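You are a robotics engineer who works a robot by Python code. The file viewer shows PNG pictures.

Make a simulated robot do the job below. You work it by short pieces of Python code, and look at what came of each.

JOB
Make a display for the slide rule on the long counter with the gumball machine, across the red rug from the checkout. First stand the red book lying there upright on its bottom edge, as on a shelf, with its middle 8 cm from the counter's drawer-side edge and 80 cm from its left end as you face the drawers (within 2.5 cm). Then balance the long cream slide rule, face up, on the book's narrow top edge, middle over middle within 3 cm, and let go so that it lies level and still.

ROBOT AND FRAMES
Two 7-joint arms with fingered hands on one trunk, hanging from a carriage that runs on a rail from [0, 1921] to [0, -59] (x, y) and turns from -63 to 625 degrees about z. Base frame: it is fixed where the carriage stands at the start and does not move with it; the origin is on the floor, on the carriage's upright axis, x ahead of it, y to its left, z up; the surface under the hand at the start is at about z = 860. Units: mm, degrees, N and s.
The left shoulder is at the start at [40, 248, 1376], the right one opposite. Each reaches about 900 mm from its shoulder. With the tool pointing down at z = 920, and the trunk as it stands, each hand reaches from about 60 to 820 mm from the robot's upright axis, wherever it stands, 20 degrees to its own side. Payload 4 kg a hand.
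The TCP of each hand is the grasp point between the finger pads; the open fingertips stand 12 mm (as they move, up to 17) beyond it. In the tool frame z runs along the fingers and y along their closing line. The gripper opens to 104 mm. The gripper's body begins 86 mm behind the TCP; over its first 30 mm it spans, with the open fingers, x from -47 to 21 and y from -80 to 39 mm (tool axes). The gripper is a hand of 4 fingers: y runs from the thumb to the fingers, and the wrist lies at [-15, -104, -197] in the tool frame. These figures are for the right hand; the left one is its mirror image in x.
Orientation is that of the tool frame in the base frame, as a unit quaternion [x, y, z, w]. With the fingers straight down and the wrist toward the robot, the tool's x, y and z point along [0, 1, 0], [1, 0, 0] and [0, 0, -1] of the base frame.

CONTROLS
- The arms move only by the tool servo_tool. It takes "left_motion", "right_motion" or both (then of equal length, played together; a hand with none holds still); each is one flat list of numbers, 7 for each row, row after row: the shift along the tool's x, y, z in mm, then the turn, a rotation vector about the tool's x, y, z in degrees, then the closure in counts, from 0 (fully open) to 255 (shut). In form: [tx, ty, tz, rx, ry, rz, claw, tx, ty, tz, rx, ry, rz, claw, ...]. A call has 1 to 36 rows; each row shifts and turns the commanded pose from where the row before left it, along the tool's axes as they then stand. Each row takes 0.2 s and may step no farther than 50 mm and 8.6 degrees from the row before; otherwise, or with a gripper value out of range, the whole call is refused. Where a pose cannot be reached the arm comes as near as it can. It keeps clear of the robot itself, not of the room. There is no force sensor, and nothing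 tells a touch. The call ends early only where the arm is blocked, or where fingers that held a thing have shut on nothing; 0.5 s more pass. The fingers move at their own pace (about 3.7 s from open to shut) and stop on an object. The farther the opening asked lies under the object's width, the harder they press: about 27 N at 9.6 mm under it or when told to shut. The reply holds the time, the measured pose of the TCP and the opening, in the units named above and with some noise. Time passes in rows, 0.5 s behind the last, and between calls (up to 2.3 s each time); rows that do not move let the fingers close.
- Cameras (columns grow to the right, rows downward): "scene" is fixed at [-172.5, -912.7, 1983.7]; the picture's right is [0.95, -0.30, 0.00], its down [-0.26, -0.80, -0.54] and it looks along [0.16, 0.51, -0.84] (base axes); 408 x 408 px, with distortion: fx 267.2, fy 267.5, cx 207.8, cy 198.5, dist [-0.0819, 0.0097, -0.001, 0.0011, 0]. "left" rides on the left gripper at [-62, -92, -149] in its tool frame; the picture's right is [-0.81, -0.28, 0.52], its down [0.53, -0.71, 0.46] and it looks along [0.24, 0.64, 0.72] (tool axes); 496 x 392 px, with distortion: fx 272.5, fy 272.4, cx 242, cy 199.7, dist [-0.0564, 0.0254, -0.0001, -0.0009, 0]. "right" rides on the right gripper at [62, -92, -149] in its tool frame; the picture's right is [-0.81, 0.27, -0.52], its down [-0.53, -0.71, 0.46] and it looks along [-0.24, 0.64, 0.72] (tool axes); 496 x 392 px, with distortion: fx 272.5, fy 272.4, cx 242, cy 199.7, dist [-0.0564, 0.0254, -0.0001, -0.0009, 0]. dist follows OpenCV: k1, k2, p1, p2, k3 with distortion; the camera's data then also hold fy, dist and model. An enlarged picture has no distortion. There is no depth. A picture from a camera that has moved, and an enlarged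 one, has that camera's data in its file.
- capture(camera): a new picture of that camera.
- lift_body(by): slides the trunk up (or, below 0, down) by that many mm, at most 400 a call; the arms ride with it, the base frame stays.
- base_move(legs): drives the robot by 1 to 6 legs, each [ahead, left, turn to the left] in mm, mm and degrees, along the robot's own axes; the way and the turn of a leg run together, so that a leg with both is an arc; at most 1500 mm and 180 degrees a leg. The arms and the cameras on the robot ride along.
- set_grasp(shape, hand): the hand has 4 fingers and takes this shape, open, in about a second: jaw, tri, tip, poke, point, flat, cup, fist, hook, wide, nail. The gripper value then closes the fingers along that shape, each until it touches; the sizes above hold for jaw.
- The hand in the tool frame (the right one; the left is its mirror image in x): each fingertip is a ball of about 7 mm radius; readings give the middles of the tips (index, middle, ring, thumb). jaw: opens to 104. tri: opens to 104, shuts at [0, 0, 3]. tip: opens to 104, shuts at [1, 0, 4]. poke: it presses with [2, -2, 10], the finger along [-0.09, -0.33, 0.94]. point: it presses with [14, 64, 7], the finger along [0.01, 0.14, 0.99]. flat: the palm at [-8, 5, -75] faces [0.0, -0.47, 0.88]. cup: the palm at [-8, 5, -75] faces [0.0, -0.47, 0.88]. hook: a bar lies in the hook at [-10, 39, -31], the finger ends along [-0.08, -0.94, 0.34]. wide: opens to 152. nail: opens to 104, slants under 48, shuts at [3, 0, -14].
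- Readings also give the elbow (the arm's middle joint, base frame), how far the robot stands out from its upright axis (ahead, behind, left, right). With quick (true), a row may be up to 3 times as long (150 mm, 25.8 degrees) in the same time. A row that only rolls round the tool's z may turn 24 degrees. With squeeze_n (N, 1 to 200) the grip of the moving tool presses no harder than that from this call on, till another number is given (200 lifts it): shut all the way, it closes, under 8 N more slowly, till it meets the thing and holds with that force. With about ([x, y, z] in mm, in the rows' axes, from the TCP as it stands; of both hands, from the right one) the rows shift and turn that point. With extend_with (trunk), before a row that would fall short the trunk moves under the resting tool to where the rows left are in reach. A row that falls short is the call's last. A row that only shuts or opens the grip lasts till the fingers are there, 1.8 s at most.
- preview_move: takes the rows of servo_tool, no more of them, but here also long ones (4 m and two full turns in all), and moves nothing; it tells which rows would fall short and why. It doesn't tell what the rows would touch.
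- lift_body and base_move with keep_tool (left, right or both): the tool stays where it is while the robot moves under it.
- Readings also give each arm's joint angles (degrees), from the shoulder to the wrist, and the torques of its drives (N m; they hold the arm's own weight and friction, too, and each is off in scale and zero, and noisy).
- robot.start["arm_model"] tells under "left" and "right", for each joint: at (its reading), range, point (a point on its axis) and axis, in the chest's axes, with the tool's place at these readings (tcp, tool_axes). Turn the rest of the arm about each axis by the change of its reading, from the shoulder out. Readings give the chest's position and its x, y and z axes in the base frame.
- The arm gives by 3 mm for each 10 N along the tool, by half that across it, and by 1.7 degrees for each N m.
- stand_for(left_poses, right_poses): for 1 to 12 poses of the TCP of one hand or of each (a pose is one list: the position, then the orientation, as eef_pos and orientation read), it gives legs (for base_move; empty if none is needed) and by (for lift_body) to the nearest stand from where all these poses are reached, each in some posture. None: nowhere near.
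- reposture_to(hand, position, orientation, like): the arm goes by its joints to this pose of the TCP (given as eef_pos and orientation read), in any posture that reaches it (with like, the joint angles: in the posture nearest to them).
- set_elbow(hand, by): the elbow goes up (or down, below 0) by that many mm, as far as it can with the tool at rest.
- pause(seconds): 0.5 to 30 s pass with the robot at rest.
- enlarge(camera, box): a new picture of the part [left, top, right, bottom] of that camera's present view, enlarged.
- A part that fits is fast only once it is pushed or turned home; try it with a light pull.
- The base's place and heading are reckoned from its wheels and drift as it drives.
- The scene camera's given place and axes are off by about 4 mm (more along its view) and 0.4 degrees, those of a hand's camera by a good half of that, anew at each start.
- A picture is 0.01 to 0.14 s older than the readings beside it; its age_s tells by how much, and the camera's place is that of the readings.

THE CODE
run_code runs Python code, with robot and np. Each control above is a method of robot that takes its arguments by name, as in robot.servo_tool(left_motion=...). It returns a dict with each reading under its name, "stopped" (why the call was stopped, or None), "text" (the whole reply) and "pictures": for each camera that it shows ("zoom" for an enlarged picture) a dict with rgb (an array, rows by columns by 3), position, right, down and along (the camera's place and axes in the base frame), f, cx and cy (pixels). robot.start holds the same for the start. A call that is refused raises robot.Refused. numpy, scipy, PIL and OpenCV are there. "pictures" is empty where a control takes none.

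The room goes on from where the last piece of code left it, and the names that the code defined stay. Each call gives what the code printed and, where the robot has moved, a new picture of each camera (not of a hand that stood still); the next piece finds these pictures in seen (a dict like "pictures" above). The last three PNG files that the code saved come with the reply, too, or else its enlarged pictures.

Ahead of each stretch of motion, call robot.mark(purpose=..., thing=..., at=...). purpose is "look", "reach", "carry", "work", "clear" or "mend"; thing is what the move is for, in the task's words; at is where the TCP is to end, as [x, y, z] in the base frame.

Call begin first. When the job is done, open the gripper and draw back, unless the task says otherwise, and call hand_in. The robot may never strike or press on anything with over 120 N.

Request:
begin()

```text
The code runs in /workdir/runs/start0.
time: 0.0
left_eef_pos: [451.6, -85.0, 1135.2]
left_orientation: [0.707, 0.707, 0.001, 0.0]
left_finger_gap: 103.6
left_shape: jaw
left_fingertips: [[-5.8, 58.0, 2.9], [11.5, 59.2, 4.8], [27.9, 59.5, 0.1], [-1.3, -59.5, 2.1]]
left_joint angles: [64.4, 9.3, -75.7, 108.7, 29.9, -104.9, 82.2]
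left_joint torques: [14.69, -1.68, 8.55, 3.17, -0.66, 0.22, -0.28]
left_elbow: [335.9, 271.2, 1240.9]
right_eef_pos: [349.0, -384.1, 1086.4]
right_orientation: [0.707, 0.707, -0.001, 0.001]
right_finger_gap: 103.4
right_shape: jaw
right_fingertips: [[5.8, 58.0, 3.4], [-11.3, 59.6, 3.7], [-28.1, 59.0, 0.9], [0.6, -58.8, 2.2]]
right_joint angles: [4.5, 125.4, -41.9, 143.6, 20.9, -25.5, 96.9]
right_joint torques: [5.79, 10.88, 4.66, -1.24, -0.25, 0.02, -0.12]
right_elbow: [48.5, -523.7, 1550.1]
trunk travel left (down, up): [-578.0, 185.0]
robot x, y, heading: [3.6, -3.1, -0.1]
stands out: [528.0, 94.0, 337.0, 605.0]
chest position: [0.0, 1.1, 1376.3]
chest axes: [[1.0, 0.0, 0.0], [0.0, 1.0, 0.0], [0.0, 0.0, 1.0]]
at 0 s; pictures: scene, right, left
```

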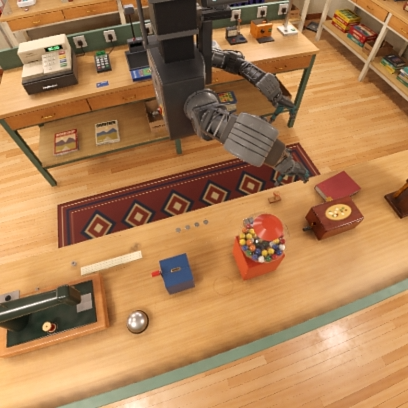

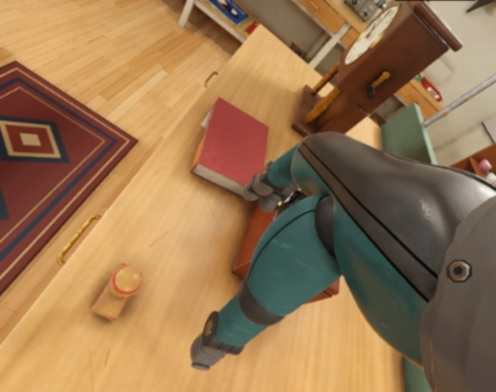

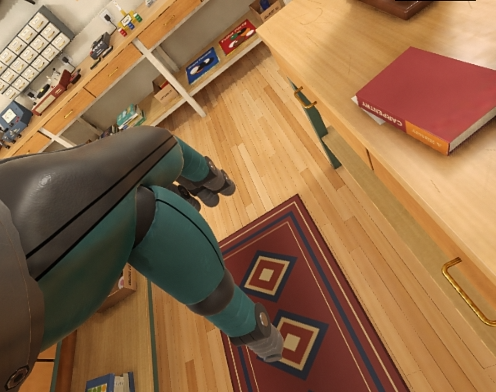

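```python
import numpy as np, cv2, json
from PIL import Image
from scipy.spatial.transform import Rotation as R
s=robot.start
print(s.keys())
for k,v in s['pictures'].items():
    print(k,{a:(b if a!='rgb' else b.shape) for a,b in v.items()})
print(json.dumps(s['arm_model'],default=lambda o:o.tolist()))
Image.fromarray(s['pictures']['scene']['rgb']).resize((1224,1224),Image.LANCZOS).save('scene.png')
```

```text
dict_keys(['stopped', 'text', 'time', 'left_eef_pos', 'left_orientation', 'left_finger_gap', 'left_shape', 'left_fingertips', 'left_joint angles', 'left_joint torques', 'left_elbow', 'right_eef_pos', 'right_orientation', 'right_finger_gap', 'right_shape', 'right_fingertips', 'right_joint angles', 'right_joint torques', 'right_elbow', 'trunk travel left (down, up)', 'robot x, y, heading', 'stands out', 'chest position', 'chest axes', 'pictures', 'arm_model'])
scene {'position': array([-172.5, -912.7, 1983.7]), 'right': array([ 0.9527, -0.3039,  0.    ]), 'down': array([-0.256 , -0.8025, -0.5389]), 'along': array([ 0.1638,  0.5134, -0.8424]), 'f': 267.2, 'cx': 207.8, 'cy': 198.5, 'fy': 267.5, 'dist': array([-0.0819,  0.0097, -0.001 ,  0.0011,  0.    ]), 'model': 'radial', 'age_s': 0.073, 'rgb': (408, 408, 3)}
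right {'position': array([ 257.8, -323.2, 1234.6]), 'right': array([ 0.2745, -0.8104,  0.5177]), 'down': array([-0.7138, -0.5324, -0.455 ]), 'along': array([ 0.6443, -0.2446, -0.7247]), 'f': 272.5, 'cx': 242.0, 'cy': 199.7, 'fy': 272.4, 'dist': array([-0.0564,  0.0254, -0.0001, -0.0009,  0.    ]), 'model': 'radial', 'age_s': 0.068, 'rgb': (392, 496, 3)}
left {'position': array([ 359. , -147.2, 1283.9]), 'right': array([-0.2754, -0.8108, -0.5164]), 'down': array([-0.7135,  0.5325, -0.4555]), 'along': array([ 0.6442,  0.2429, -0.7252]), 'f': 272.5, 'cx': 242.0, 'cy': 199.7, 'fy': 272.4, 'dist': array([-0.0564,  0.0254, -0.0001, -0.0009,  0.    ]), 'model': 'radial', 'age_s': 0.079, 'rgb': (392, 496, 3)}
{"left": {"at": [64.4, 9.33, -75.65, 108.69, 29.89, -104.88, 82.2], "range": [[-66.0, 170.0], [-23.0, 147.0], [-147.0, 147.0], [2.0, 144.0], [-164.0, 164.0], [-115.0, 115.0], [-172.0, 172.0]], "point": [[40.0, 176.5, 0.0], [40.0, 248.3, 0.0], [126.6, 264.1, -41.5], [336.4, 271.5, -133.5], [359.2, 159.1, -112.5], [347.3, -69.8, -44.6], [380.4, -69.8, -88.5]], "axis": [[0.0, -1.0, 0.0], [0.432, 0.0, 0.9019], [-0.8899, -0.1621, 0.4263], [-0.3823, -0.2445, -0.8911], [0.0496, 0.9575, -0.284], [-0.7913, -0.1358, -0.5961], [-0.6017, -0.0001, 0.7987]], "slides": [false, false, false, false, false, false, false], "tcp": [451.8, -84.8, -241.8], "tool_axes": [[-0.0002, 1.0, 0.0], [1.0, 0.0002, -0.0001], [-0.0001, 0.0, -1.0]]}, "right": {"at": [4.52, 125.35, -41.92, 143.62, 20.87, -25.51, 96.87], "range": [[-66.0, 170.0], [-23.0, 147.0], [-147.0, 147.0], [2.0, 144.0], [-164.0, 164.0], [-115.0, 115.0], [-172.0, 172.0]], "point": [[40.0, -176.5, 0.0], [40.0, -248.3, 0.0], [35.6, -327.7, 56.2], [49.4, -524.8, 172.3], [124.4, -501.2, 86.2], [244.5, -399.1, -93.5], [277.5, -399.1, -137.4]],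 "axis": [[0.0, -1.0, 0.0], [-0.9969, 0.0, -0.0787], [-0.0456, -0.8156, 0.5768], [0.6183, 0.4305, 0.6575], [0.5021, 0.4273, -0.7519], [0.7931, 0.1191, 0.5973], [0.6016, -0.0003, -0.7988]], "slides": [false, false, false, false, false, false, false], "tcp": [348.9, -384.1, -290.8], "tool_axes": [[0.0007, 1.0, 0.0001], [1.0, -0.0007, -0.0002], [-0.0002, 0.0001, -1.0]]}}
at 0 s; pictures: scene.png
```

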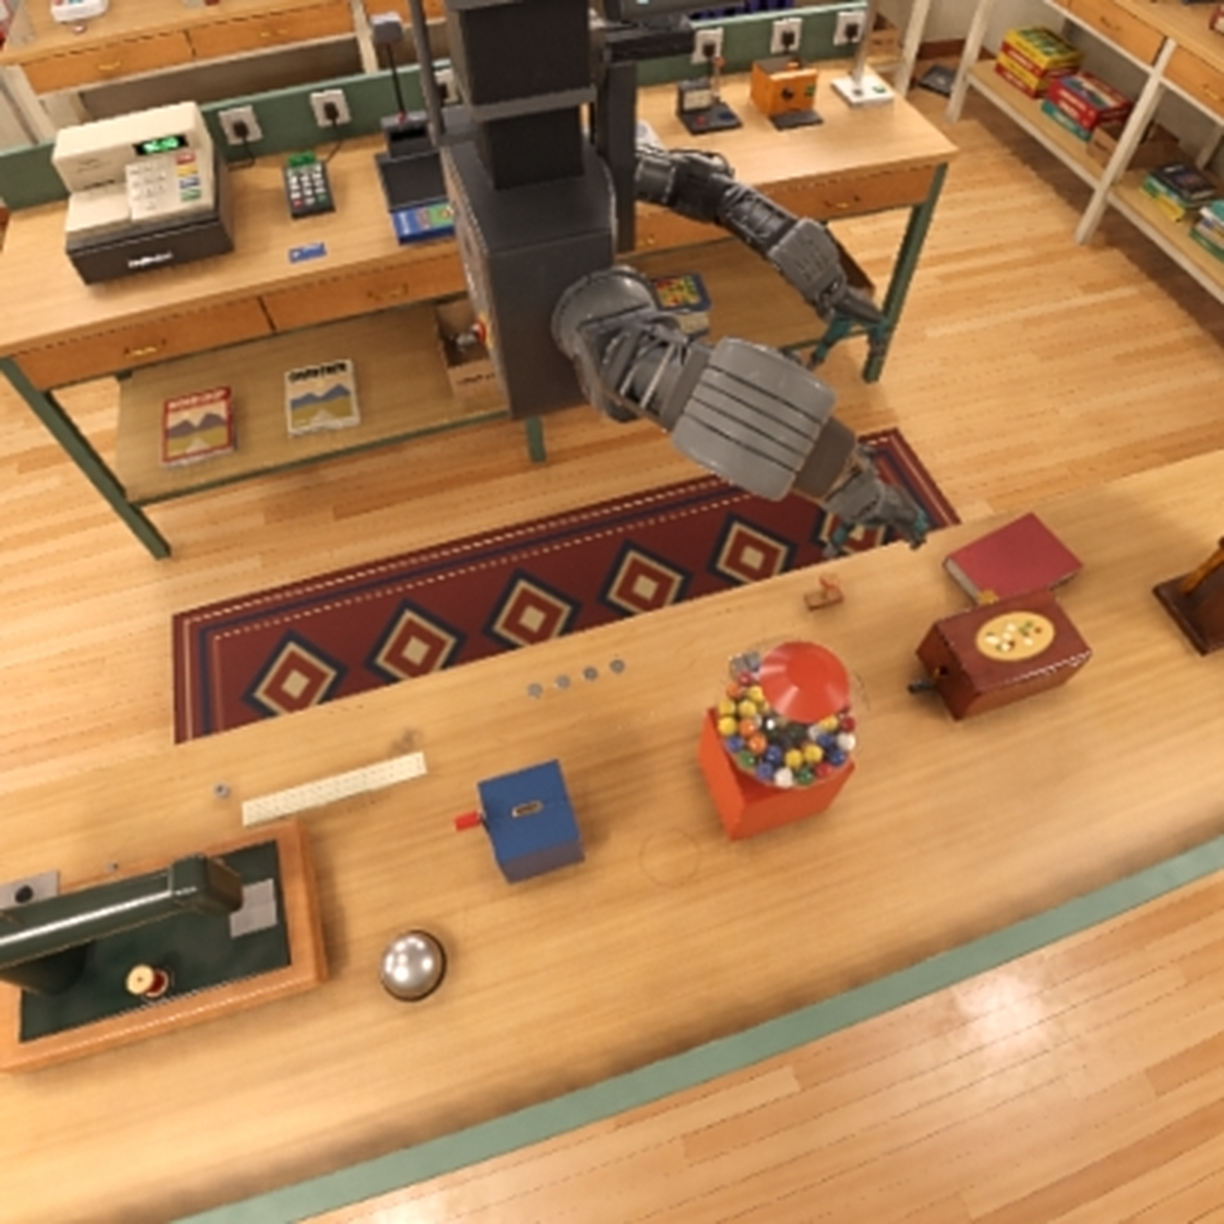

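```python
def K(p): return np.array([[p['f'],0,p['cx']],[0,p.get('fy',p['f']),p['cy']],[0,0,1.]])
def D(p): return np.array(p['dist'],float) if p.get('dist') is not None else np.zeros(5)
def CR(p): return np.array([p['right'],p['down'],p['along']],float)
def ray(p,u,v):
    n=cv2.undistortPointsIter(np.array([[[u,v]]],float),K(p),D(p),None,None,(3,100,1e-9)).ravel()
    d=CR(p).T@np.array([n[0],n[1],1]); return d/np.linalg.norm(d)
def onz(p,u,v,z=860):
    d=ray(p,u,v);o=np.array(p['position'],float); return o+d*(z-o[2])/d[2]
def proj(p,X):
    X=np.atleast_2d(np.array(X,float)); c=(X-np.array(p['position']))@CR(p).T
    return cv2.projectPoints(c,np.zeros(3),np.zeros(3),K(p),D(p))[0].reshape(-1,2)
def tri(obs):
    A=np.zeros((3,3));b=np.zeros(3)
    for p,u,v in obs:
        d=ray(p,u,v);M=np.eye(3)-np.outer(d,d);A+=M;b+=M@np.array(p['position'])
    X=np.linalg.solve(A,b)
    return X,[float(np.linalg.norm(np.cross(X-np.array(p['position']),ray(p,u,v)))) for p,u,v in obs]
np.set_printoptions(precision=1,suppress=True,linewidth=150)
P0=s['pictures']
Z={}
def zoom(cam,box,name):
    r=robot.enlarge(camera=cam,box=box);p=r['pictures']['zoom'];Z[name]=p
    Image.fromarray(p['rgb']).save(name+'.png');print(name,p['rgb'].shape,p['f'],p['cx'],p['cy']);return p
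zoom('left',[335,20,495,180],'l_book')
zoom('right',[170,80,300,210],'r_book')
zoom('scene',[300,155,375,230],'s_book')
```

```text
l_book (388, 496, 3) 638.0 -121.2 434.3
r_book (388, 496, 3) 803.5 268.6 357.4
s_book (408, 408, 3) 1368.0 -476.4 235.2
at 0 s; pictures: l_book.png, r_book.png, s_book.png
```

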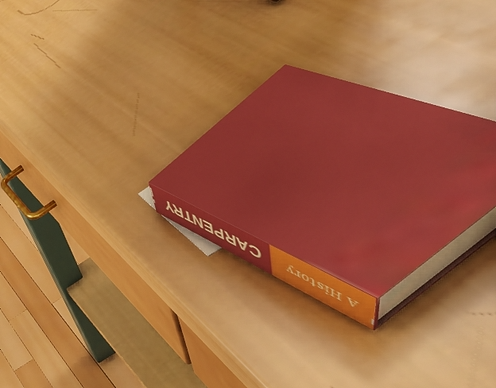

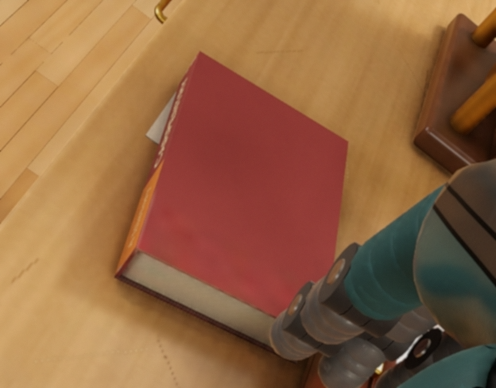

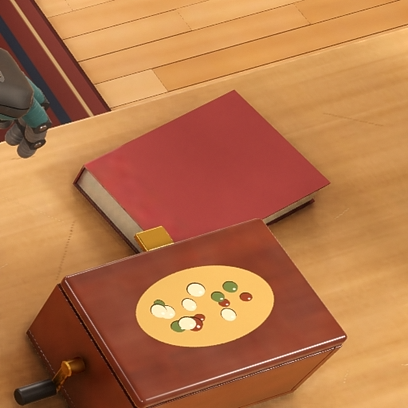

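```python
zoom('left',[225,0,325,80],'l_corner')
zoom('right',[215,0,315,80],'r_corner')
zoom('scene',[72,228,152,308],'s_rule')
print(onz(P0['right'],261,24),onz(P0['left'],256,29))
print(onz(P0['scene'],58,247),onz(P0['scene'],320,174))
```

```text
l_corner (388, 496, 3) 1254.8 90.9 944.9
r_corner (388, 496, 3) 1257.3 138.1 946.0
s_rule (408, 408, 3) 1280.2 676.9 -139.7
[1351.5 -277.1  860. ] [1355.9 -275.7  860. ]
[-691.3 -270.8  860. ] [ 668.5 -262.6  860. ]
at 0 s; pictures: l_corner.png, r_corner.png, s_rule.png
```

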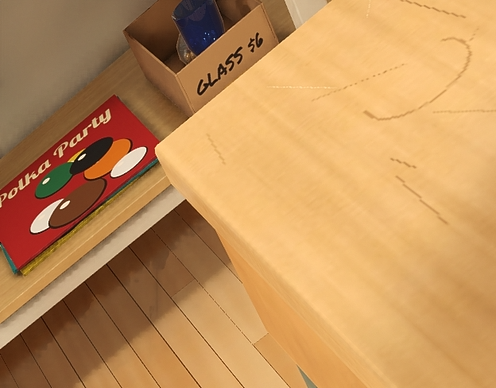

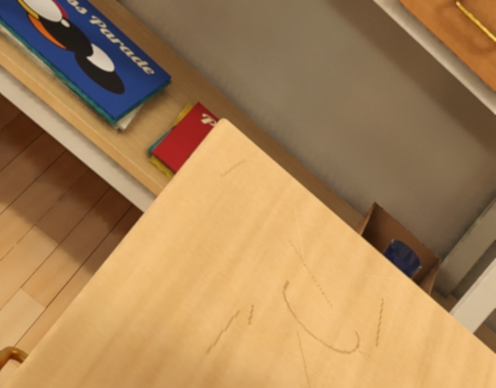

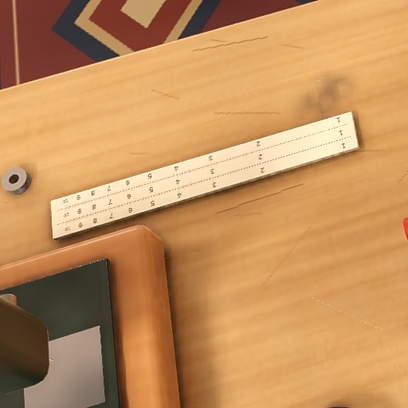

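```python
L,Rr,S=Z['l_book'],Z['r_book'],Z['s_book']
print('far spine top',tri([(L,149,182),(Rr,199.5,51),(S,235,90)]))
print('far fore top',tri([(L,286,65),(Rr,348,142),(S,330,183)]))
print('near spine top',tri([(L,380,296),(Rr,136,249),(S,83.5,166)]))
print('near spine bottom',tri([(L,374,330),(Rr,114.5,277),(S,73,184)]))
print('corner',tri([(Z['l_corner'],156,147),(Z['r_corner'],223,118)]))
print(onz(Z['l_corner'],156,147),onz(Z['r_corner'],223,118))
for uv in [(51,201),(353,112),(358,148),(52.5,238)]: print(onz(Z['s_rule'],*uv,866))
zoom('left',[340,80,410,135],'l_paper')
zoom('scene',[120,232,170,282],'s_rule1')
zoom('scene',[55,245,105,295],'s_rule2')
```

```text
far spine top (array([ 773.8, -305.6,  894.3]), [1.4061724660040316, 3.6425957555634723, 5.006863949519745])
far fore top (array([ 793.6, -433.7,  896.1]), [1.6979002625181125, 3.9864068351277355, 5.540937198092701])
near spine top (array([ 580.4, -340.3,  892.9]), [0.6314210212205568, 3.9651399186436103, 4.573290317999095])
near spine bottom (array([ 581.5, -339.2,  859.8]), [1.731041338996254, 3.65609175110359, 5.06906938412812])
corner (array([1357.7, -273.8,  856.8]), [0.9776323145947841, 0.9776323145949954])
[1352.5 -273.5  860. ] [1345.7 -273.9  860. ]
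[-592.1 -404.3  866. ]
[-322.9 -403.   866. ]
[-324.5 -438.5  866. ]
[-592.6 -438.5  866. ]
l_paper (388, 496, 3) 1837.0 -668.0 828.6
s_rule1 (408, 408, 3) 2116.0 708.8 -266.1
s_rule2 (408, 408, 3) 1987.3 1185.3 -346.1
at 0 s; pictures: l_paper.png, s_rule1.png, s_rule2.png
```

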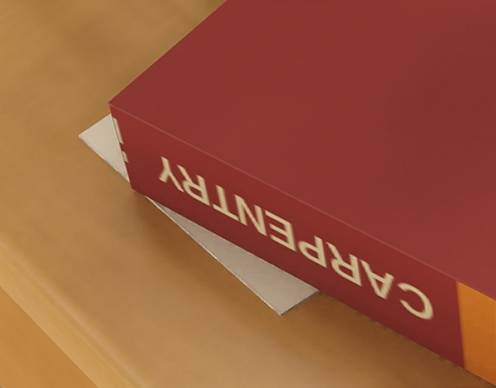

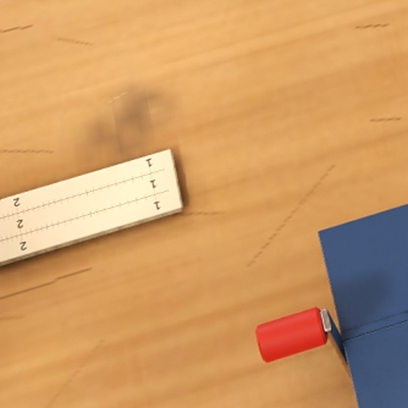

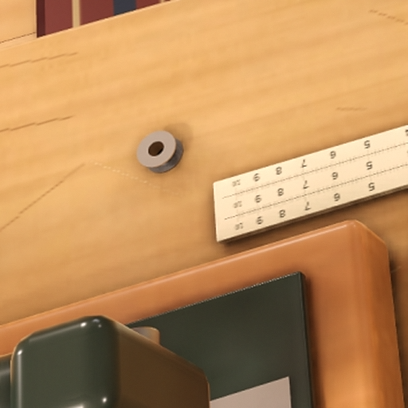

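```python
zoom('left',[390,100,470,165],'l_spine')
zoom('scene',[325,0,408,83],'s_books')
zoom('left',[90,85,170,150],'l_books')
```

```text
l_spine (388, 496, 3) 1561.8 -858.9 590.2
s_books (408, 408, 3) 1105.7 -499.3 899.1
l_books (388, 496, 3) 1571.6 903.8 675.8
at 0 s; pictures: l_spine.png, s_books.png, l_books.png
```

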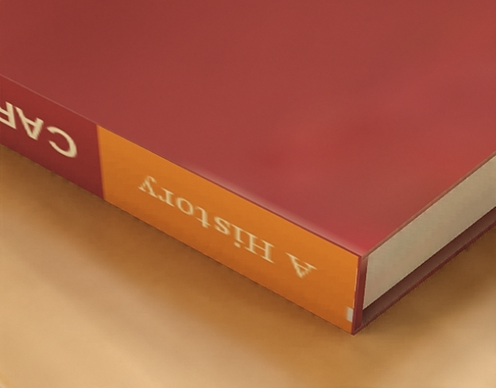

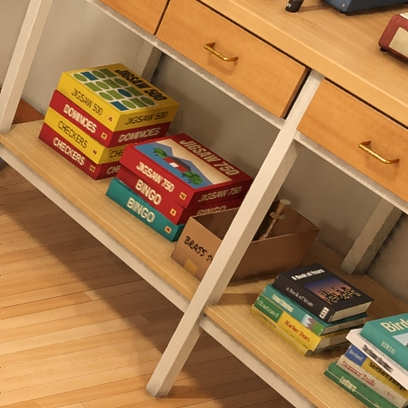

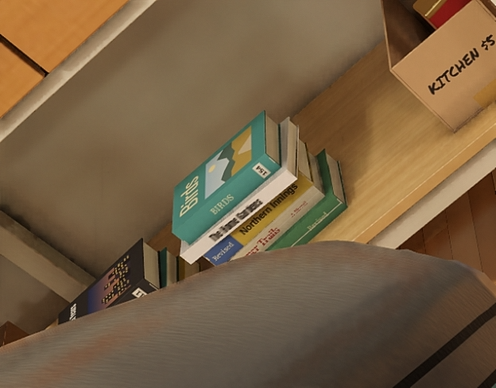

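```python
zoom('scene',[255,160,375,280],'s_mid')
zoom('right',[70,230,190,340],'r_stamp')
zoom('right',[215,170,365,320],'r_box')
```

```text
s_mid (408, 408, 3) 861.3 -152.7 131.0
r_stamp (388, 496, 3) 929.4 637.7 -103.8
r_box (388, 496, 3) 691.5 123.0 76.2
at 0 s; pictures: s_mid.png, r_stamp.png, r_box.png
```

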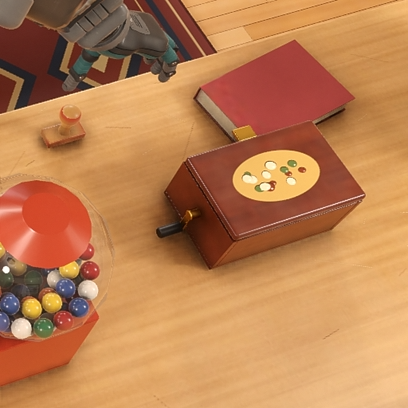

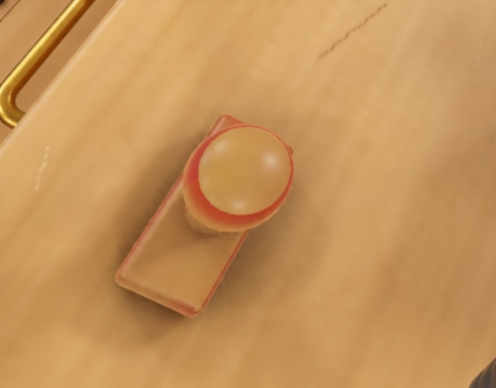

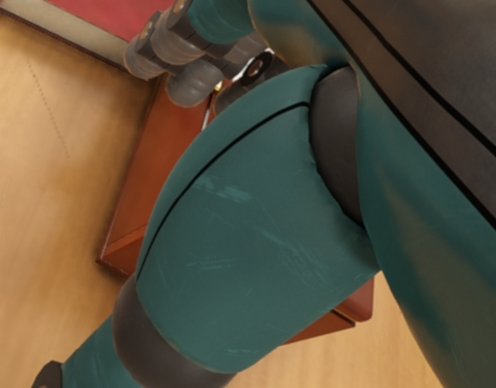

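```python
from scipy.optimize import least_squares
zoom('left',[380,200,496,340],'l_edge')
zoom('right',[0,200,130,360],'r_edge')
zoom('right',[150,40,250,160],'r_edge2')
SM=Z['s_mid']
print('box near-bottom corner',tri([(SM,164,192),(Z['r_box'],98,262)]))
print('box top rear corner',tri([(SM,236,238),(Z['r_box'],372,319)]))
for uv in [(164,192),(211,269)]: print(onz(SM,*uv))
for uv in [(186,159),(236,238),(365,196),(312,121)]: print(onz(SM,*uv,955))
print('stamp',tri([(SM,70,113),(Z['r_stamp'],242,174)]))
```

```text
l_edge (388, 496, 3) 729.9 -210.2 -1.0
r_edge (388, 496, 3) 640.9 619.9 -0.9
r_edge2 (388, 496, 3) 857.4 382.5 513.0
box near-bottom corner (array([ 450.7, -476.3,  867.7]), [4.7221753463692835, 4.722175346369156])
box top rear corner (array([ 452.2, -603.9,  965.6]), [3.7800092903996783, 3.7800092903997697])
[ 460.4 -472.7  860. ]
[ 462.8 -602.4  860. ]
[ 461.7 -472.7  955. ]
[ 463.2 -599.8  955. ]
[ 662.9 -598.   955. ]
[ 665.1 -471.3  955. ]
stamp (array([ 349.2, -340.8,  932.3]), [3.6715618513939026, 3.671561851394057])
at 0 s; pictures: l_edge.png, r_edge.png, r_edge2.png
```

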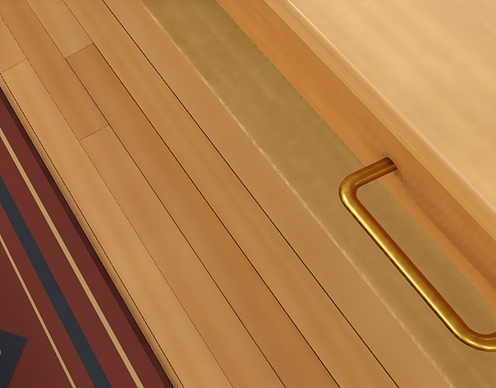

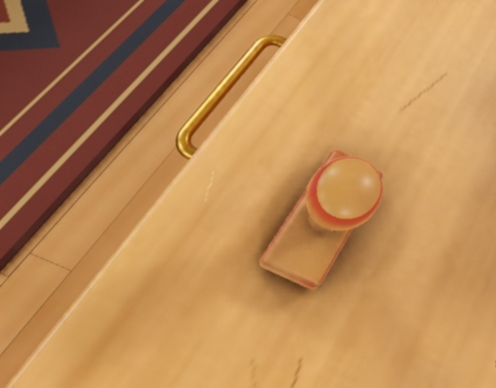

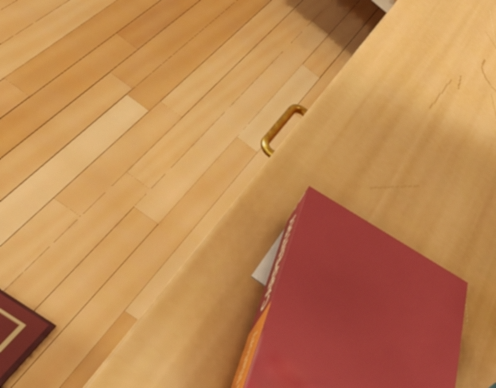

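```python
zoom('left',[235,185,335,305],'l_rug')
zoom('right',[0,90,150,190],'r_rug')
zoom('scene',[262,130,332,200],'s_rug')
```

```text
l_rug (388, 496, 3) 868.7 108.6 47.0
r_rug (388, 496, 3) 863.3 789.0 388.3
s_rug (408, 408, 3) 1504.5 -306.3 396.2
at 0 s; pictures: l_rug.png, r_rug.png, s_rug.png
```

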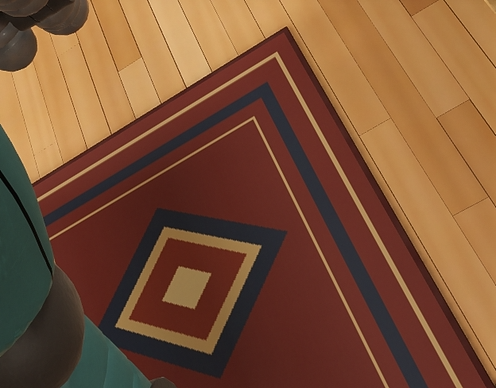

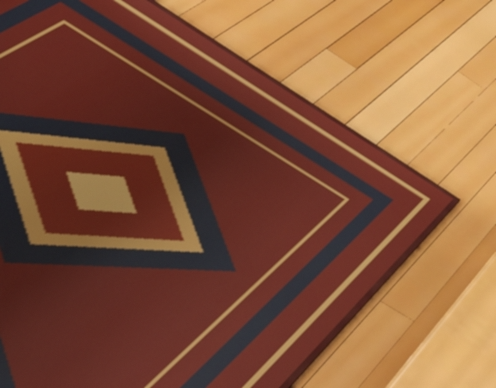

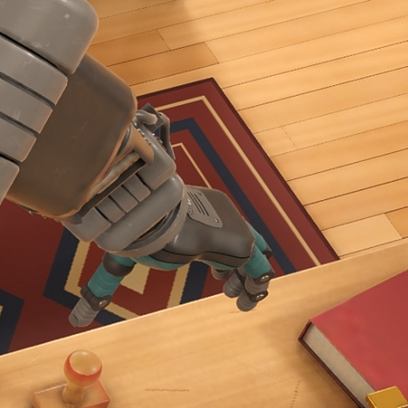

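```python
def camid(n): return {'l':'left','r':'right','s':'scene'}[n[0]]
def corr(p,e):
    q=dict(p);C=CR(p)
    U,_,Vt=np.linalg.svd(C);C=U@Vt
    q['position']=np.array(p['position'])+C.T@e[:3]
    C2=R.from_rotvec(np.radians(e[3:6])).as_matrix()@C
    q['right'],q['down'],q['along']=C2;return q
PTS={ # name:(obs, z prior or None)
'bk_far_sp':([('l_book',149,182),('r_book',199.5,51),('s_book',235,90),('l_paper',109,102)],None),
'bk_far_fe':([('l_book',286,65),('r_book',348,142),('s_book',330,183)],None),
'bk_near_sp':([('l_spine',365,256),('r_book',136,249),('s_book',83.5,166)],None),
'bk_near_sp_b':([('l_spine',355,334),('r_book',114.5,277),('s_book',73,184)],'top'),
'corner':([('l_corner',156,147),('r_corner',223,118)],'top'),
'paper':([('l_paper',78,136),('r_book',146,134)],'top'),
'rugc':([('l_rug',286.5,26),('r_rug',460,201)],'rug'),
'rug1':([('l_rug',254,117),('r_rug',348,199.5)],'rug'),
'rug2':([('l_rug',287,232),('r_rug',235,271)],'rug'),
'rug3':([('l_rug',157,208),('r_rug',184,134)],'rug'),
'rug4':([('l_rug',212,354),('r_rug',29,244)],'rug'),
'boxc':([('s_mid',164,192),('r_box',98,262)],'top'),
'boxt':([('s_mid',236,238),('r_box',372,319)],None),
'stamp':([('s_rug',83.5,367),('r_stamp',240,177)],None),
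}
EDGE=[('r_edge',6,386),('r_edge',190,160),('r_edge',319,1),('r_edge2',273,156),('r_edge2',85,386),('r_edge2',394,3),('r_corner',144,212),('s_rug',1,355),('s_rug',339,259),('s_rule',1,90),('s_rule',315,1),('l_edge',405,140)]
def BA(verbose=True):
    names=list(PTS);X0=np.array([tri([(Z[n],u,v) for n,u,v in PTS[k][0]])[0] for k in names])
    def un(x): return {'left':x[0:6],'right':x[6:12],'scene':x[12:18]},x[18:22],x[22:].reshape(-1,3)
    def f(x):
        E,(zt,zr,ye,ke),X=un(x);r=[]
        for c in E: r+=list(E[c]/(np.array([4,4,6,.3,.3,.3])*(1 if c=='scene' else .5)))
        r+=[(zt-860)/3,(zr-4)/3,ke/0.004]
        for k,P in zip(names,X):
            for n,u,v in PTS[k][0]:
                p=corr(Z[n],E[camid(n)]);r+=list((proj(p,P)[0]-[u,v])/(0.7+p['f']/1500))
            if PTS[k][1]=='top': r.append((P[2]-zt)/1)
            if PTS[k][1]=='rug': r.append((P[2]-zr)/.3)
        for n,u,v in EDGE:
            P=onz(corr(Z[n],E[camid(n)]),u,v,zt-1);r.append((P[1]-ye-ke*(P[0]-550))/1.2)
        return np.array(r)
    o=least_squares(f,np.r_[np.zeros(18),860,4,-272,0,X0.ravel()],x_scale='jac')
    E,g,X=un(o.x);sd=np.sqrt(np.diag(np.linalg.inv(o.jac.T@o.jac)))
    if verbose:
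        print('cost',o.cost,len(o.fun));print({k:np.round(v,2).tolist() for k,v in E.items()},g.tolist())
        for k,P,d in zip(names,X,sd[22:].reshape(-1,3)): print(k,P,d)
    return E,g,dict(zip(names,X))
E,g,XP=BA()
def CZ(n): return corr(Z[n],E[camid(n)])
for uv in [(51,201),(353,112),(358,148),(52.5,238)]: print(onz(CZ('s_rule'),*uv,866))
for uv in [(186,159),(236,238),(365,196),(312,121),(233,129),(250,125)]: print(onz(CZ('s_mid'),*uv,XP['boxt'][2]))
```

```text
cost 1472.3341047529489 108
{'left': [6.48, 2.39, 4.46, -0.04, 0.33, 0.14], 'right': [1.87, -6.19, -9.97, -0.04, 0.01, -0.2], 'scene': [-0.27, -4.6, -5.44, 0.11, 0.34, -0.46]} [853.1814193126194, 5.74773209930254, -264.22665996918676, -0.0016075503235429408]
bk_far_sp [ 764.3 -302.2  899.6] [3.4 1.8 2.5]
bk_far_fe [ 790.9 -430.6  897.5] [3.4 2.1 2.5]
bk_near_sp [ 576.6 -336.   895.7] [2.5 1.8 2.5]
bk_near_sp_b [ 580.9 -337.7  857. ] [2.4 1.8 2.4]
corner [1373.3 -270.5  854.8] [8.  2.5 2.5]
paper [ 796.  -306.1  845.3] [3.5 1.9 2.4]
rugc [1305.4  -45.5    5.7] [5.1 3.6 3. ]
rug1 [1178.    81.3    5.7] [4.6 3.6 3. ]
rug2 [962.5 116.2   5.8] [3.9 3.5 3. ]
rug3 [1120.1  307.4    5.8] [4.5 4.  3. ]
rug4 [845.5 308.3   5.8] [3.7 3.8 3. ]
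boxc [ 455.5 -478.5  854.9] [2.2 2.1 2.4]
boxt [ 449.4 -603.3  970.3] [2.3 2.4 2.5]
stamp [ 349.9 -336.   921.6] [2.1 1.7 3.6]
[-605.3 -395.3  866. ]
[-332.8 -396.1  866. ]
[-334.7 -431.9  866. ]
[-605.9 -429.8  866. ]
[ 445.2 -478.7  970.3]
[ 446.2 -604.2  970.3]
[ 641.8 -603.6  970.3]
[ 644.4 -478.8  970.3]
[ 532.2 -455.9  970.3]
[ 558.4 -457.5  970.3]
at 0 s; pictures: none, as the robot has not moved
```

```python
PTS['paper']=([('l_paper',281,314),('r_book',146,134)],'top')
E,g,XP=BA()
for k in PTS:
    print(k,[(n,np.round(proj(CZ(n),XP[k])[0]-[u,v],1).tolist()) for n,u,v in PTS[k][0]])
for n,u,v in EDGE: print(n,onz(CZ(n),u,v,g[0]-1))
for uv in [(51,201),(353,112),(358,148),(52.5,238)]: print(onz(CZ('s_rule'),*uv,866))
for uv in [(186,159),(236,238),(365,196),(312,121),(233,129),(250,125)]: print(onz(CZ('s_mid'),*uv,XP['boxt'][2]))
```

```text
cost 19.526059322958986 108
{'left': [2.25, 0.48, 0.4, 0.09, -0.0, 0.14], 'right': [-0.19, -1.96, -0.19, -0.02, 0.13, -0.07], 'scene': [-2.09, -1.56, -2.81, -0.02, 0.25, -0.55]} [860.506403285064, 3.9091159786972614, -268.2740059371865, -0.0015649221175152224]
bk_far_sp [ 768.2 -305.3  895.7] [3.4 1.8 2.5]
bk_far_fe [ 789.5 -432.9  895.6] [3.4 2.1 2.5]
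bk_near_sp [ 577.2 -339.2  893.3] [2.5 1.8 2.4]
bk_near_sp_b [ 577.6 -338.6  860.9] [2.4 1.8 2.3]
corner [1345.4 -271.8  860.7] [7.7 2.5 2.5]
paper [ 700.5 -306.5  861.1] [3.  1.8 2.4]
rugc [1298.7  -48.8    3.9] [5.  3.6 3. ]
rug1 [1171.8   77.6    3.9] [4.6 3.6 3. ]
rug2 [957.3 112.3   3.9] [3.9 3.5 3. ]
rug3 [1113.7  302.6    3.9] [4.5 4.  3. ]
rug4 [840.6 303.5   3.9] [3.7 3.7 3. ]
boxc [ 450.  -475.4  861. ] [2.2 2.1 2.4]
boxt [ 450.2 -602.3  963.3] [2.3 2.4 2.5]
stamp [ 348.4 -338.   923.9] [2.1 1.7 3.6]
bk_far_sp [('l_book', [-0.3, 0.1]), ('r_book', [0.7, -0.0]), ('s_book', [-0.4, -0.1]), ('l_paper', [0.1, 0.3])]
bk_far_fe [('l_book', [-0.0, -0.0]), ('r_book', [-0.0, 0.0]), ('s_book', [0.0, -0.1])]
bk_near_sp [('l_spine', [0.1, 1.1]), ('r_book', [1.1, -0.5]), ('s_book', [0.3, -0.2])]
bk_near_sp_b [('l_spine', [-0.4, 0.5]), ('r_book', [0.6, 0.4]), ('s_book', [0.0, 0.1])]
corner [('l_corner', [-0.5, 0.2]), ('r_corner', [0.2, 0.5])]
paper [('l_paper', [-0.9, 0.1]), ('r_book', [0.3, 1.2])]
rugc [('l_rug', [0.7, 0.3]), ('r_rug', [0.0, -0.7])]
rug1 [('l_rug', [0.1, -0.5]), ('r_rug', [-0.4, 0.1])]
rug2 [('l_rug', [0.0, -0.5]), ('r_rug', [-0.4, 0.2])]
rug3 [('l_rug', [0.3, -0.6]), ('r_rug', [-0.4, 0.0])]
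rug4 [('l_rug', [-0.7, 0.5]), ('r_rug', [0.4, 0.3])]
boxc [('s_mid', [0.4, 1.4]), ('r_box', [-0.5, -0.2])]
boxt [('s_mid', [0.8, -0.6]), ('r_box', [-0.2, 0.3])]
stamp [('s_rug', [-1.4, 0.2]), ('r_stamp', [0.2, -0.2])]
r_edge [ 246.3 -268.1  859.5]
r_edge [ 347.8 -268.5  859.5]
r_edge [ 457.9 -268.8  859.5]
r_edge2 [ 825.2 -270.5  859.5]
r_edge2 [ 552.9 -269.   859.5]
r_edge2 [1159.8 -269.3  859.5]
r_corner [1132.6 -269.4  859.5]
s_rug [ 316.5 -268.2  859.5]
s_rug [ 662.7 -268.1  859.5]
s_rule [-645.  -266.9  859.5]
s_rule [-347.9 -266.9  859.5]
l_edge [ 451.2 -263.3  859.5]
[-603.7 -394.3  866. ]
[-332.1 -395.5  866. ]
[-334.  -431.3  866. ]
[-604.3 -428.8  866. ]
[ 448.1 -476.6  963.3]
[ 448.7 -602.8  963.3]
[ 645.2 -602.5  963.3]
[ 648.4 -477.1  963.3]
[ 535.6 -453.9  963.3]
[ 561.9 -455.5  963.3]
at 0 s; pictures: none, as the robot has not moved
```

```python
AM=s['arm_model']
def fk(h,q):
    m=AM[h];Rm=np.eye(3);t=np.zeros(3);pts=[]
    for i in range(7):
        a=np.array(m['axis'][i]);a=a/np.linalg.norm(a);p=np.array(m['point'][i]);pts.append(Rm@p+t)
        th=np.radians(q[i]-m['at'][i]);Kx=np.array([[0,-a[2],a[1]],[a[2],0,-a[0]],[-a[1],a[0],0]])
        Ri=np.eye(3)+np.sin(th)*Kx+(1-np.cos(th))*Kx@Kx
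        t=t+Rm@(p-Ri@p);Rm=Rm@Ri
    return Rm@np.array(m['tcp'])+t,Rm@np.array(m['tool_axes']).T,np.array(pts)
def Rz(a): return R.from_euler('z',a,degrees=True).as_matrix()
def Ry(a): return R.from_euler('y',a,degrees=True).as_matrix()
def Rx(a): return R.from_euler('x',a,degrees=True).as_matrix()
def ik(h,P,Rt,q0,head=0,ch=(0,0,1376),w=0.02):
    Rc=Rz(head);ch=np.array(ch,float);Pl=Rc.T@(np.array(P)-ch);Rl=Rc.T@Rt
    rg=np.array(AM[h]['range']);q0=np.clip(q0,rg[:,0]+1.01,rg[:,1]-1.01)
    def f(q):
        p,r,_=fk(h,q);return np.r_[p-Pl,3*np.degrees(R.from_matrix(Rl.T@r).as_rotvec()),w*(q-q0)]
    o=least_squares(f,q0,bounds=(rg[:,0]+1,rg[:,1]-1),max_nfev=60)
    pts=fk(h,o.x)[2]@Rc.T+ch
    return o.x,np.linalg.norm(o.fun[:6]),pts
RD=np.array([[1,0,0],[0,-1,0],[0,0,-1.]]) # fingers down, wrist to the aisle
from scipy.spatial.transform import Slerp
def lin(P0,R0,P1,R1,n):
    sl=Slerp([0,1],R.from_matrix([R0,R1]));return [(np.array(P0)+(np.array(P1)-np.array(P0))*t,sl(t).as_matrix()) for t in np.linspace(0,1,n+1)[1:]]
def sim(h,keys,q,head,ch):
    for (a,b) in zip(keys[:-1],keys[1:]):
        em=0
        for P,Rt in lin(*a,*b,6):
            q,e,pts=ik(h,P,Rt,q,head,ch);em=max(em,e)
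        print('  ',np.array(b[0]),q,'err %.1f'%em,'elb',pts[3],'wr',pts[5])
    return q
R0=R.from_quat(s['right_orientation']).as_matrix()
for cz in (1376,1276):
  for yaw in (60,90,120):
    print('right',cz,yaw)
    sim('right',[(s['right_eef_pos'],R0),([684,-386,870],Rz(10)@Ry(-8)@RD),([660,-360,1000],Rz(30)@Ry(20)@RD),([546,-348,960],Rz(yaw)@Ry(82)@RD)],np.array(s['right_joint angles']),0,(0,0,cz))
zoom('scene',[215,200,305,290],'s_gum')
zoom('scene',[0,245,130,375],'s_sew')
zoom('right',[280,0,470,150],'r_clock')
```

```text
right 1376 60
   [ 684 -386  870] [ 48.7  16.1 -42.6  34.5   2.5 -69.9 103.9] err 0.0 elb [ 293.6 -318.3 1183.6] wr [ 624.1 -290.5 1063.3]
   [ 660 -360 1000] [ 56.7  19.  -48.4  48.7   7.5 -97.3  69.5] err 0.0 elb [ 313.9 -332.2 1220.5] wr [ 653.9 -242.9 1190.5]
   [ 546 -348  960] [  50.2   13.3  -81.1   46.7   -8.6 -113.2   37.4] err 0.0 elb [ 291.  -293.3 1173. ] wr [ 552.2 -128.4 1002.4]
right 1376 90
   [ 684 -386  870] [ 48.7  16.1 -42.6  34.5   2.5 -69.9 103.9] err 0.0 elb [ 293.6 -318.3 1183.6] wr [ 624.1 -290.5 1063.3]
   [ 660 -360 1000] [ 56.7  19.  -48.4  48.7   7.5 -97.3  69.5] err 0.0 elb [ 313.9 -332.2 1220.5] wr [ 653.9 -242.9 1190.5]
   [ 546 -348  960] [  47.9   32.3  -91.3   80.4  -18.8 -104.3   35.5] err 0.0 elb [ 255.4 -395.7 1180.8] wr [ 441.5 -154.8 1002.4]
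right 1376 120
   [ 684 -386  870] [ 48.7  16.1 -42.6  34.5   2.5 -69.9 103.9] err 0.0 elb [ 293.6 -318.3 1183.6] wr [ 624.1 -290.5 1063.3]
   [ 660 -360 1000] [ 56.7  19.  -48.4  48.7   7.5 -97.3  69.5] err 0.0 elb [ 313.9 -332.2 1220.5] wr [ 653.9 -242.9 1190.5]
   [ 546 -348  960] [ 46.1  49.2 -97.2  97.7 -36.5 -82.6  37.4] err 0.0 elb [ 206.7 -474.  1210.2] wr [ 358.9 -232.9 1002.4]
right 1276 60
   [ 684 -386  870] [-65.  146.   20.1  86.8  73.8 -39.9 142.8] err 83.7 elb [ 301.4 -420.9 1366. ] wr [ 538.9 -349.8 1114.9]
   [ 660 -360 1000] [-65.  146.   39.3  81.1  80.6 -70.3  97.8] err 73.4 elb [ 303.8 -413.5 1372.7] wr [ 589.5 -281.1 1213.6]
   [ 546 -348  960] [-65.  146.   34.7 107.3  55.3 -90.4  68. ] err 109.4 elb [ 303.4 -415.2 1370.9] wr [ 466.2 -210.6 1133.9]
right 1276 90
   [ 684 -386  870] [-65.  146.   20.1  86.8  73.8 -39.9 142.8] err 83.7 elb [ 301.4 -420.9 1366. ] wr [ 538.9 -349.8 1114.9]
   [ 660 -360 1000] [-65.  146.   39.3  81.1  80.6 -70.3  97.8] err 73.4 elb [ 303.8 -413.5 1372.7] wr [ 589.5 -281.1 1213.6]
   [ 546 -348  960] [-65.  146.   27.6 116.5  30.3 -86.   65. ] err 72.6 elb [ 302.6 -417.9 1368.3] wr [ 405.4 -219.4 1095.3]
right 1276 120
   [ 684 -386  870] [-65.  146.   20.1  86.8  73.8 -39.9 142.8] err 83.7 elb [ 301.4 -420.9 1366. ] wr [ 538.9 -349.8 1114.9]
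   [ 660 -360 1000] [-65.  146.   39.3  81.1  80.6 -70.3  97.8] err 73.4 elb [ 303.8 -413.5 1372.7] wr [ 589.5 -281.1 1213.6]
   [ 546 -348  960] [-65.  146.   15.9 121.5   0.8 -81.8  68.1] err 46.3 elb [ 300.6 -422.7 1364.8] wr [ 354.3 -263.1 1054.7]
s_gum (408, 408, 3) 1186.0 -32.2 -6.7
s_sew (408, 408, 3) 724.4 621.2 -123.3
r_clock (388, 496, 3) 676.2 -92.0 511.5
at 0 s; pictures: s_gum.png, s_sew.png, r_clock.png
```

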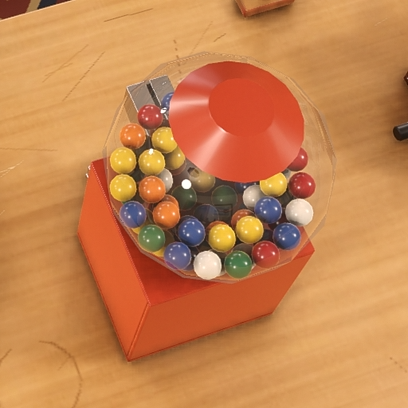

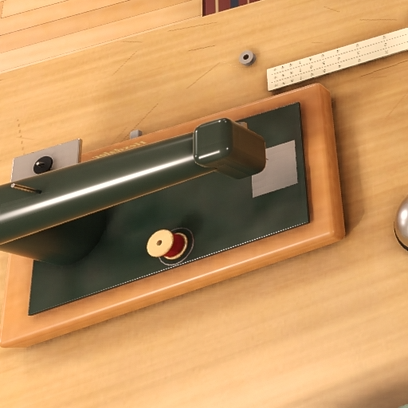

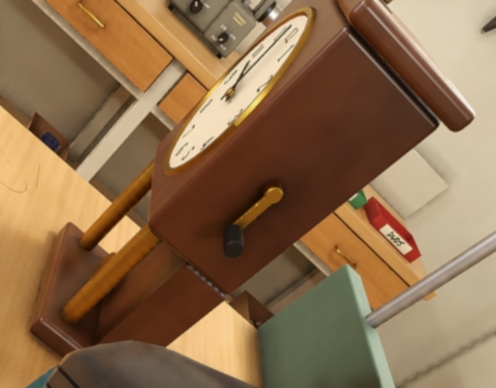

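```python
G=CZ('s_gum')
print('gum base',onz(G,129,360),onz(G,272,313))
for z in (980,1000,1020): print(z,onz(G,150,305,z),onz(G,314,252,z),onz(G,93,162,z))
for z in (1120,1150,1180): print('lid',z,onz(G,241,106,z))
W=CZ('s_sew')
print('sew',onz(W,345,237),onz(W,322,83,890),onz(W,338,232,890))
for z in (1050,1100,1150): print(z,onz(W,228,119,z),onz(W,235,158,z))
C=CZ('r_clock');print('clock',onz(C,30,331,865),onz(C,66,225,880))
def rows_from(P,Rt,poses):
    out=[];P=np.array(P,float)
    for P1,R1,c in poses:
        out+=list(Rt.T@(np.array(P1)-P))+list(np.degrees(R.from_matrix(Rt.T@R1).as_rotvec()))+[c]
        P,Rt=np.array(P1,float),R1
    return [float(x) for x in out]
ks=[([660,-380,1000],Rz(10)@Ry(-8)@RD,0),([684,-386,870],Rz(10)@Ry(-8)@RD,0),([660,-360,1000],Rz(30)@Ry(20)@RD,0),([546,-348,960],Rz(90)@Ry(82)@RD,0)]
print(robot.preview_move(right_motion=rows_from(s['right_eef_pos'],R0,ks))['text'])
R0L=R.from_quat(s['left_orientation']).as_matrix()
for head in (-45,-60):
 for cz in (1376,1276):
  for yaw in (90,):
    print('left',head,cz,yaw)
    sim('left',[(Rz(head)@np.array(s['left_eef_pos'])+[0,0,cz-1376],Rz(head)@R0L),([684,-386,870],Rz(10)@Ry(-8)@RD),([660,-360,1000],Rz(30)@Ry(20)@RD),([546,-348,960],Rz(yaw)@Ry(82)@RD)],np.array(s['left_joint angles']),head,(0,0,cz))
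```

```text
gum base [  56.4 -660.4  860. ] [ 203.7 -661.6  860. ]
980 [  66.8 -649.2  980. ] [ 222.5 -650.3  980. ] [  68.9 -508.7  980. ]
1000 [  62.  -654.5 1000. ] [ 214.6 -655.5 1000. ] [  64.1 -516.7 1000. ]
1020 [  57.2 -659.7 1020. ] [ 206.7 -660.8 1020. ] [  59.2 -524.8 1020. ]
lid 1120 [ 167.8 -556.2 1120. ]
lid 1150 [ 155.9 -568.5 1150. ]
lid 1180 [ 144.1 -580.8 1180. ]
sew [-515.2 -672.7  860. ] [-515.7 -453.3  890. ] [-514.6 -669.8  890. ]
1050 [-584.3 -529.8 1050. ] [-577.4 -581.6 1050. ]
1100 [-562.4 -550.2 1100. ] [-555.9 -599.3 1100. ]
1150 [-540.5 -570.6 1150. ] [-534.4 -616.9 1150. ]
clock [ 900.1 -501.1  865. ] [1130.9 -500.5  880. ]
every row is in reach
right fingertips at the last pose, as now bent (base frame): [[604.0, -350.0, 953.0], [605.0, -353.0, 969.0], [605.0, -352.0, 987.0], [487.0, -350.0, 959.0]]
left -45 1376 90
   [ 684 -386  870] [ 60.7   5.7 -65.   10.5  87.1 -28.7 -50.3] err 13.4 elb [ 412.4  -54.9 1228.1] wr [ 637.8 -274.3 1068.2]
   [ 660 -360 1000] [ 60.9  30.8 -64.8  51.2  86.4 -44.4  -1.9] err 4.9 elb [ 490.    62.5 1245. ] wr [ 678.4 -228.7 1180.2]
   [ 546 -348  960] [ 1.5  2.6 -9.5 80.8 39.3  2.2 48.9] err 0.0 elb [ 238.4  126.6 1052.6] wr [ 441.5 -150.6  972.6]
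left -45 1276 90
   [ 684 -386  870] [ 63.6  19.8 -66.7  39.   71.3 -41.9 -24.9] err 0.0 elb [ 466.1    2.9 1147.1] wr [ 653.4 -285.3 1067.4]
   [ 660 -360 1000] [ 64.7  34.8 -58.3  61.3  79.6 -55.1   7.2] err 0.0 elb [ 504.3   78.  1170.3] wr [ 678.4 -228.7 1180.2]
   [ 546 -348  960] [ -0.5  -1.7  -5.1  98.8   9.5 -15.1  73.9] err 0.0 elb [214.9 119.  951.5] wr [ 441.5 -150.6  972.6]
left -60 1376 90
   [ 684 -386  870] [ 52.3  40.4 -72.7  48.9  76.  -27.9 -16.7] err 0.0 elb [ 505.9   -3.7 1220.6] wr [ 653.4 -285.3 1067.4]
   [ 660 -360 1000] [ 51.9  59.1 -64.8  73.1  88.6 -36.9  10.1] err 0.0 elb [ 542.8   84.7 1268.9] wr [ 678.4 -228.7 1180.2]
   [ 546 -348  960] [-10.7   2.5   6.5  92.3  28.9   1.8  60.1] err 0.0 elb [ 235.5  124.6 1052. ] wr [ 441.5 -150.6  972.6]
left -60 1276 90
   [ 684 -386  870] [ 57.5  50.5 -71.1  66.5  69.1 -38.3  -5.2] err 0.0 elb [ 535.    33.5 1161.6] wr [ 653.4 -285.3 1067.4]
   [ 660 -360 1000] [ 58.9  64.2 -62.1  81.   86.7 -46.9  16.8] err 0.0 elb [ 552.4  100.1 1202.7] wr [ 678.4 -228.7 1180.2]
   [ 546 -348  960] [-12.3   3.3   7.  110.   -2.2 -14.6  92.1] err 0.0 elb [234.9 134.8 953.3] wr [ 441.5 -150.6  972.6]
at 0 s; pictures: scene
```

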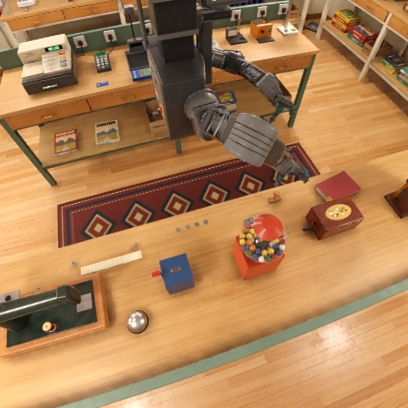

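```python
qa=np.array([47.9,32.3,-91.3,80.4,-18.8,-104.3,35.5])
print('clear');qb=sim('right',[([546,-348,960],Rz(90)@Ry(88)@RD),([546,-290,970],Rz(90)@Ry(88)@RD),([380,-170,1000],Rz(60)@RD)],qa,0,(0,0,1376))
for head in (-40,-50,-60):
    print(head)
    sim('right',[(Rz(head)@np.array([380,-170,1000]),Rz(60+head)@RD),([-200,-400,1000],RD),([-468,-412,960],RD),([-468,-412,855],RD)],qb,head,(0,0,1376))
print('place');sim('right',[([380,-170,1000],Rz(60)@RD),([546,-348,1100],RD),([546,-348,1050],RD)],qb,0,(0,0,1376))
CAMT={'left':(np.array([-62,-92,-149.]),CR(P0['left'])@R0L),'right':(np.array([62,-92,-149.]),CR(P0['right'])@R0)}
def camat(h,P,Rt):
    q=dict(P0[h]);q['position']=np.array(P)+Rt@CAMT[h][0];q['right'],q['down'],q['along']=CAMT[h][1]@Rt.T;return q
for yaw in (-50,-60,-70,-80):
    c=camat('left',[470,200,1135],Rz(yaw)@R0L);print(yaw,c['position'],proj(c,[[1346,-270,860],[684,-386,880],[546,-348,860],[410,-348,1060],[680,-348,1060]]).ravel())
sim('left',[(s['left_eef_pos'],R0L),([470,200,1135],Rz(-70)@R0L)],np.array(s['left_joint angles']),0,(0,0,1376))
zoom('scene',[255,135,325,205],'s_hand0')
```

```text
clear
   [ 546 -290  970] [  48.6   23.   -93.7   74.1  -21.3 -110.3   31.3] err 0.0 elb [ 271.9 -346.9 1169.3] wr [441.5 -93.4 992. ]
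   [ 380 -170 1000] [   0.8   28.6  -38.5  133.8  -13.2 -104.2   69.6] err 0.0 elb [  68.2 -386.9 1082.4] wr [ 282.  -130.8 1197.3]
-40
   [-200 -400 1000] [  37.   122.5 -130.3  143.   -51.1  -51.2  159.1] err 73.4 elb [-396.4 -365.1 1487.6] wr [-274.8 -304.9 1161.8]
   [-468 -412  960] [  57.1  146.  -143.9  115.8  -75.3  -22.3  171. ] err 24.9 elb [-432.  -218.1 1495.8] wr [-464.9 -309.6 1156.6]
   [-468 -412  855] [  79.4  146.  -146.   100.5  -82.5    0.7  171. ] err 40.3 elb [-453.7 -198.9 1398.6] wr [-483.5 -361.8 1087.1]
-50
   [-200 -400 1000] [  52.7  121.5 -124.1  143.   -25.3  -38.1  129.9] err 63.2 elb [-468.9 -278.4 1452.1] wr [-272.4 -323.8 1162.5]
   [-468 -412  960] [  65.3  146.  -133.8  117.5  -66.2   -8.   154.9] err 32.1 elb [-473.1 -133.3 1463.9] wr [-482.9 -307.6 1157.3]
   [-468 -412  855] [  89.9  146.  -146.   103.3    4.7   -3.8   72.1] err 9.3 elb [-481.2 -117.3 1351. ] wr [-486.1 -318.7 1061.3]
-60
   [-200 -400 1000] [  60.5  107.1 -113.6  143.     8.1  -48.9  102.5] err 44.1 elb [-503.6 -261.1 1399.1] wr [-241.5 -341.3 1176.9]
   [-468 -412  960] [  65.6  135.1 -125.9  120.2  -15.3   -9.5  104.9] err 29.1 elb [-509.  -108.2 1447.3] wr [-483.  -307.6 1157.3]
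   [-468 -412  855] [  72.4  114.6 -146.   105.6  -55.6  -23.1  152.1] err 0.1 elb [-517.5 -204.5 1388. ] wr [-482.9 -307.6 1052.3]
place
   [ 546 -348 1100] [  30.7   -7.3    5.3   96.3  -51.9 -114.    61.3] err 0.0 elb [ 230.9 -210.  1114.6] wr [ 530.9 -243.6 1297.3]
   [ 546 -348 1050] [  26.6   -7.9    6.2   93.7  -50.3 -108.7   65.9] err 0.0 elb [ 211.5 -206.9 1101.9] wr [ 530.9 -243.6 1247.3]
-50 [ 363.1  230.6 1283.8] [138.2 123.4 297.4  52.7 351.8  55.7 418.9 -85.7 262.3  -8.1]
-60 [ 370.   248.8 1283.8] [110.5 157.9 260.5  73.8 311.2  71.4 349.6 -50.7 221.4  21.1]
-70 [ 380.   265.4 1283.8] [ 84.6 195.5 228.   96.6 275.8  89.3 295.9 -20.9 185.5  50.3]
-80 [ 392.7  280.  1283.8] [ 59.9 237.6 199.1 121.1 244.6 109.2 251.3   7.2 153.3  80.3]
   [ 470  200 1135] [ 56.1  65.3 -58.1 115.4  94.3 -62.6 -27.7] err 0.0 elb [ 181.2  532.3 1300.8] wr [ 448.   303.5 1332.1]
s_hand0 (408, 408, 3) 1512.2 -268.1 367.8
at 0 s; pictures: s_hand0.png
```

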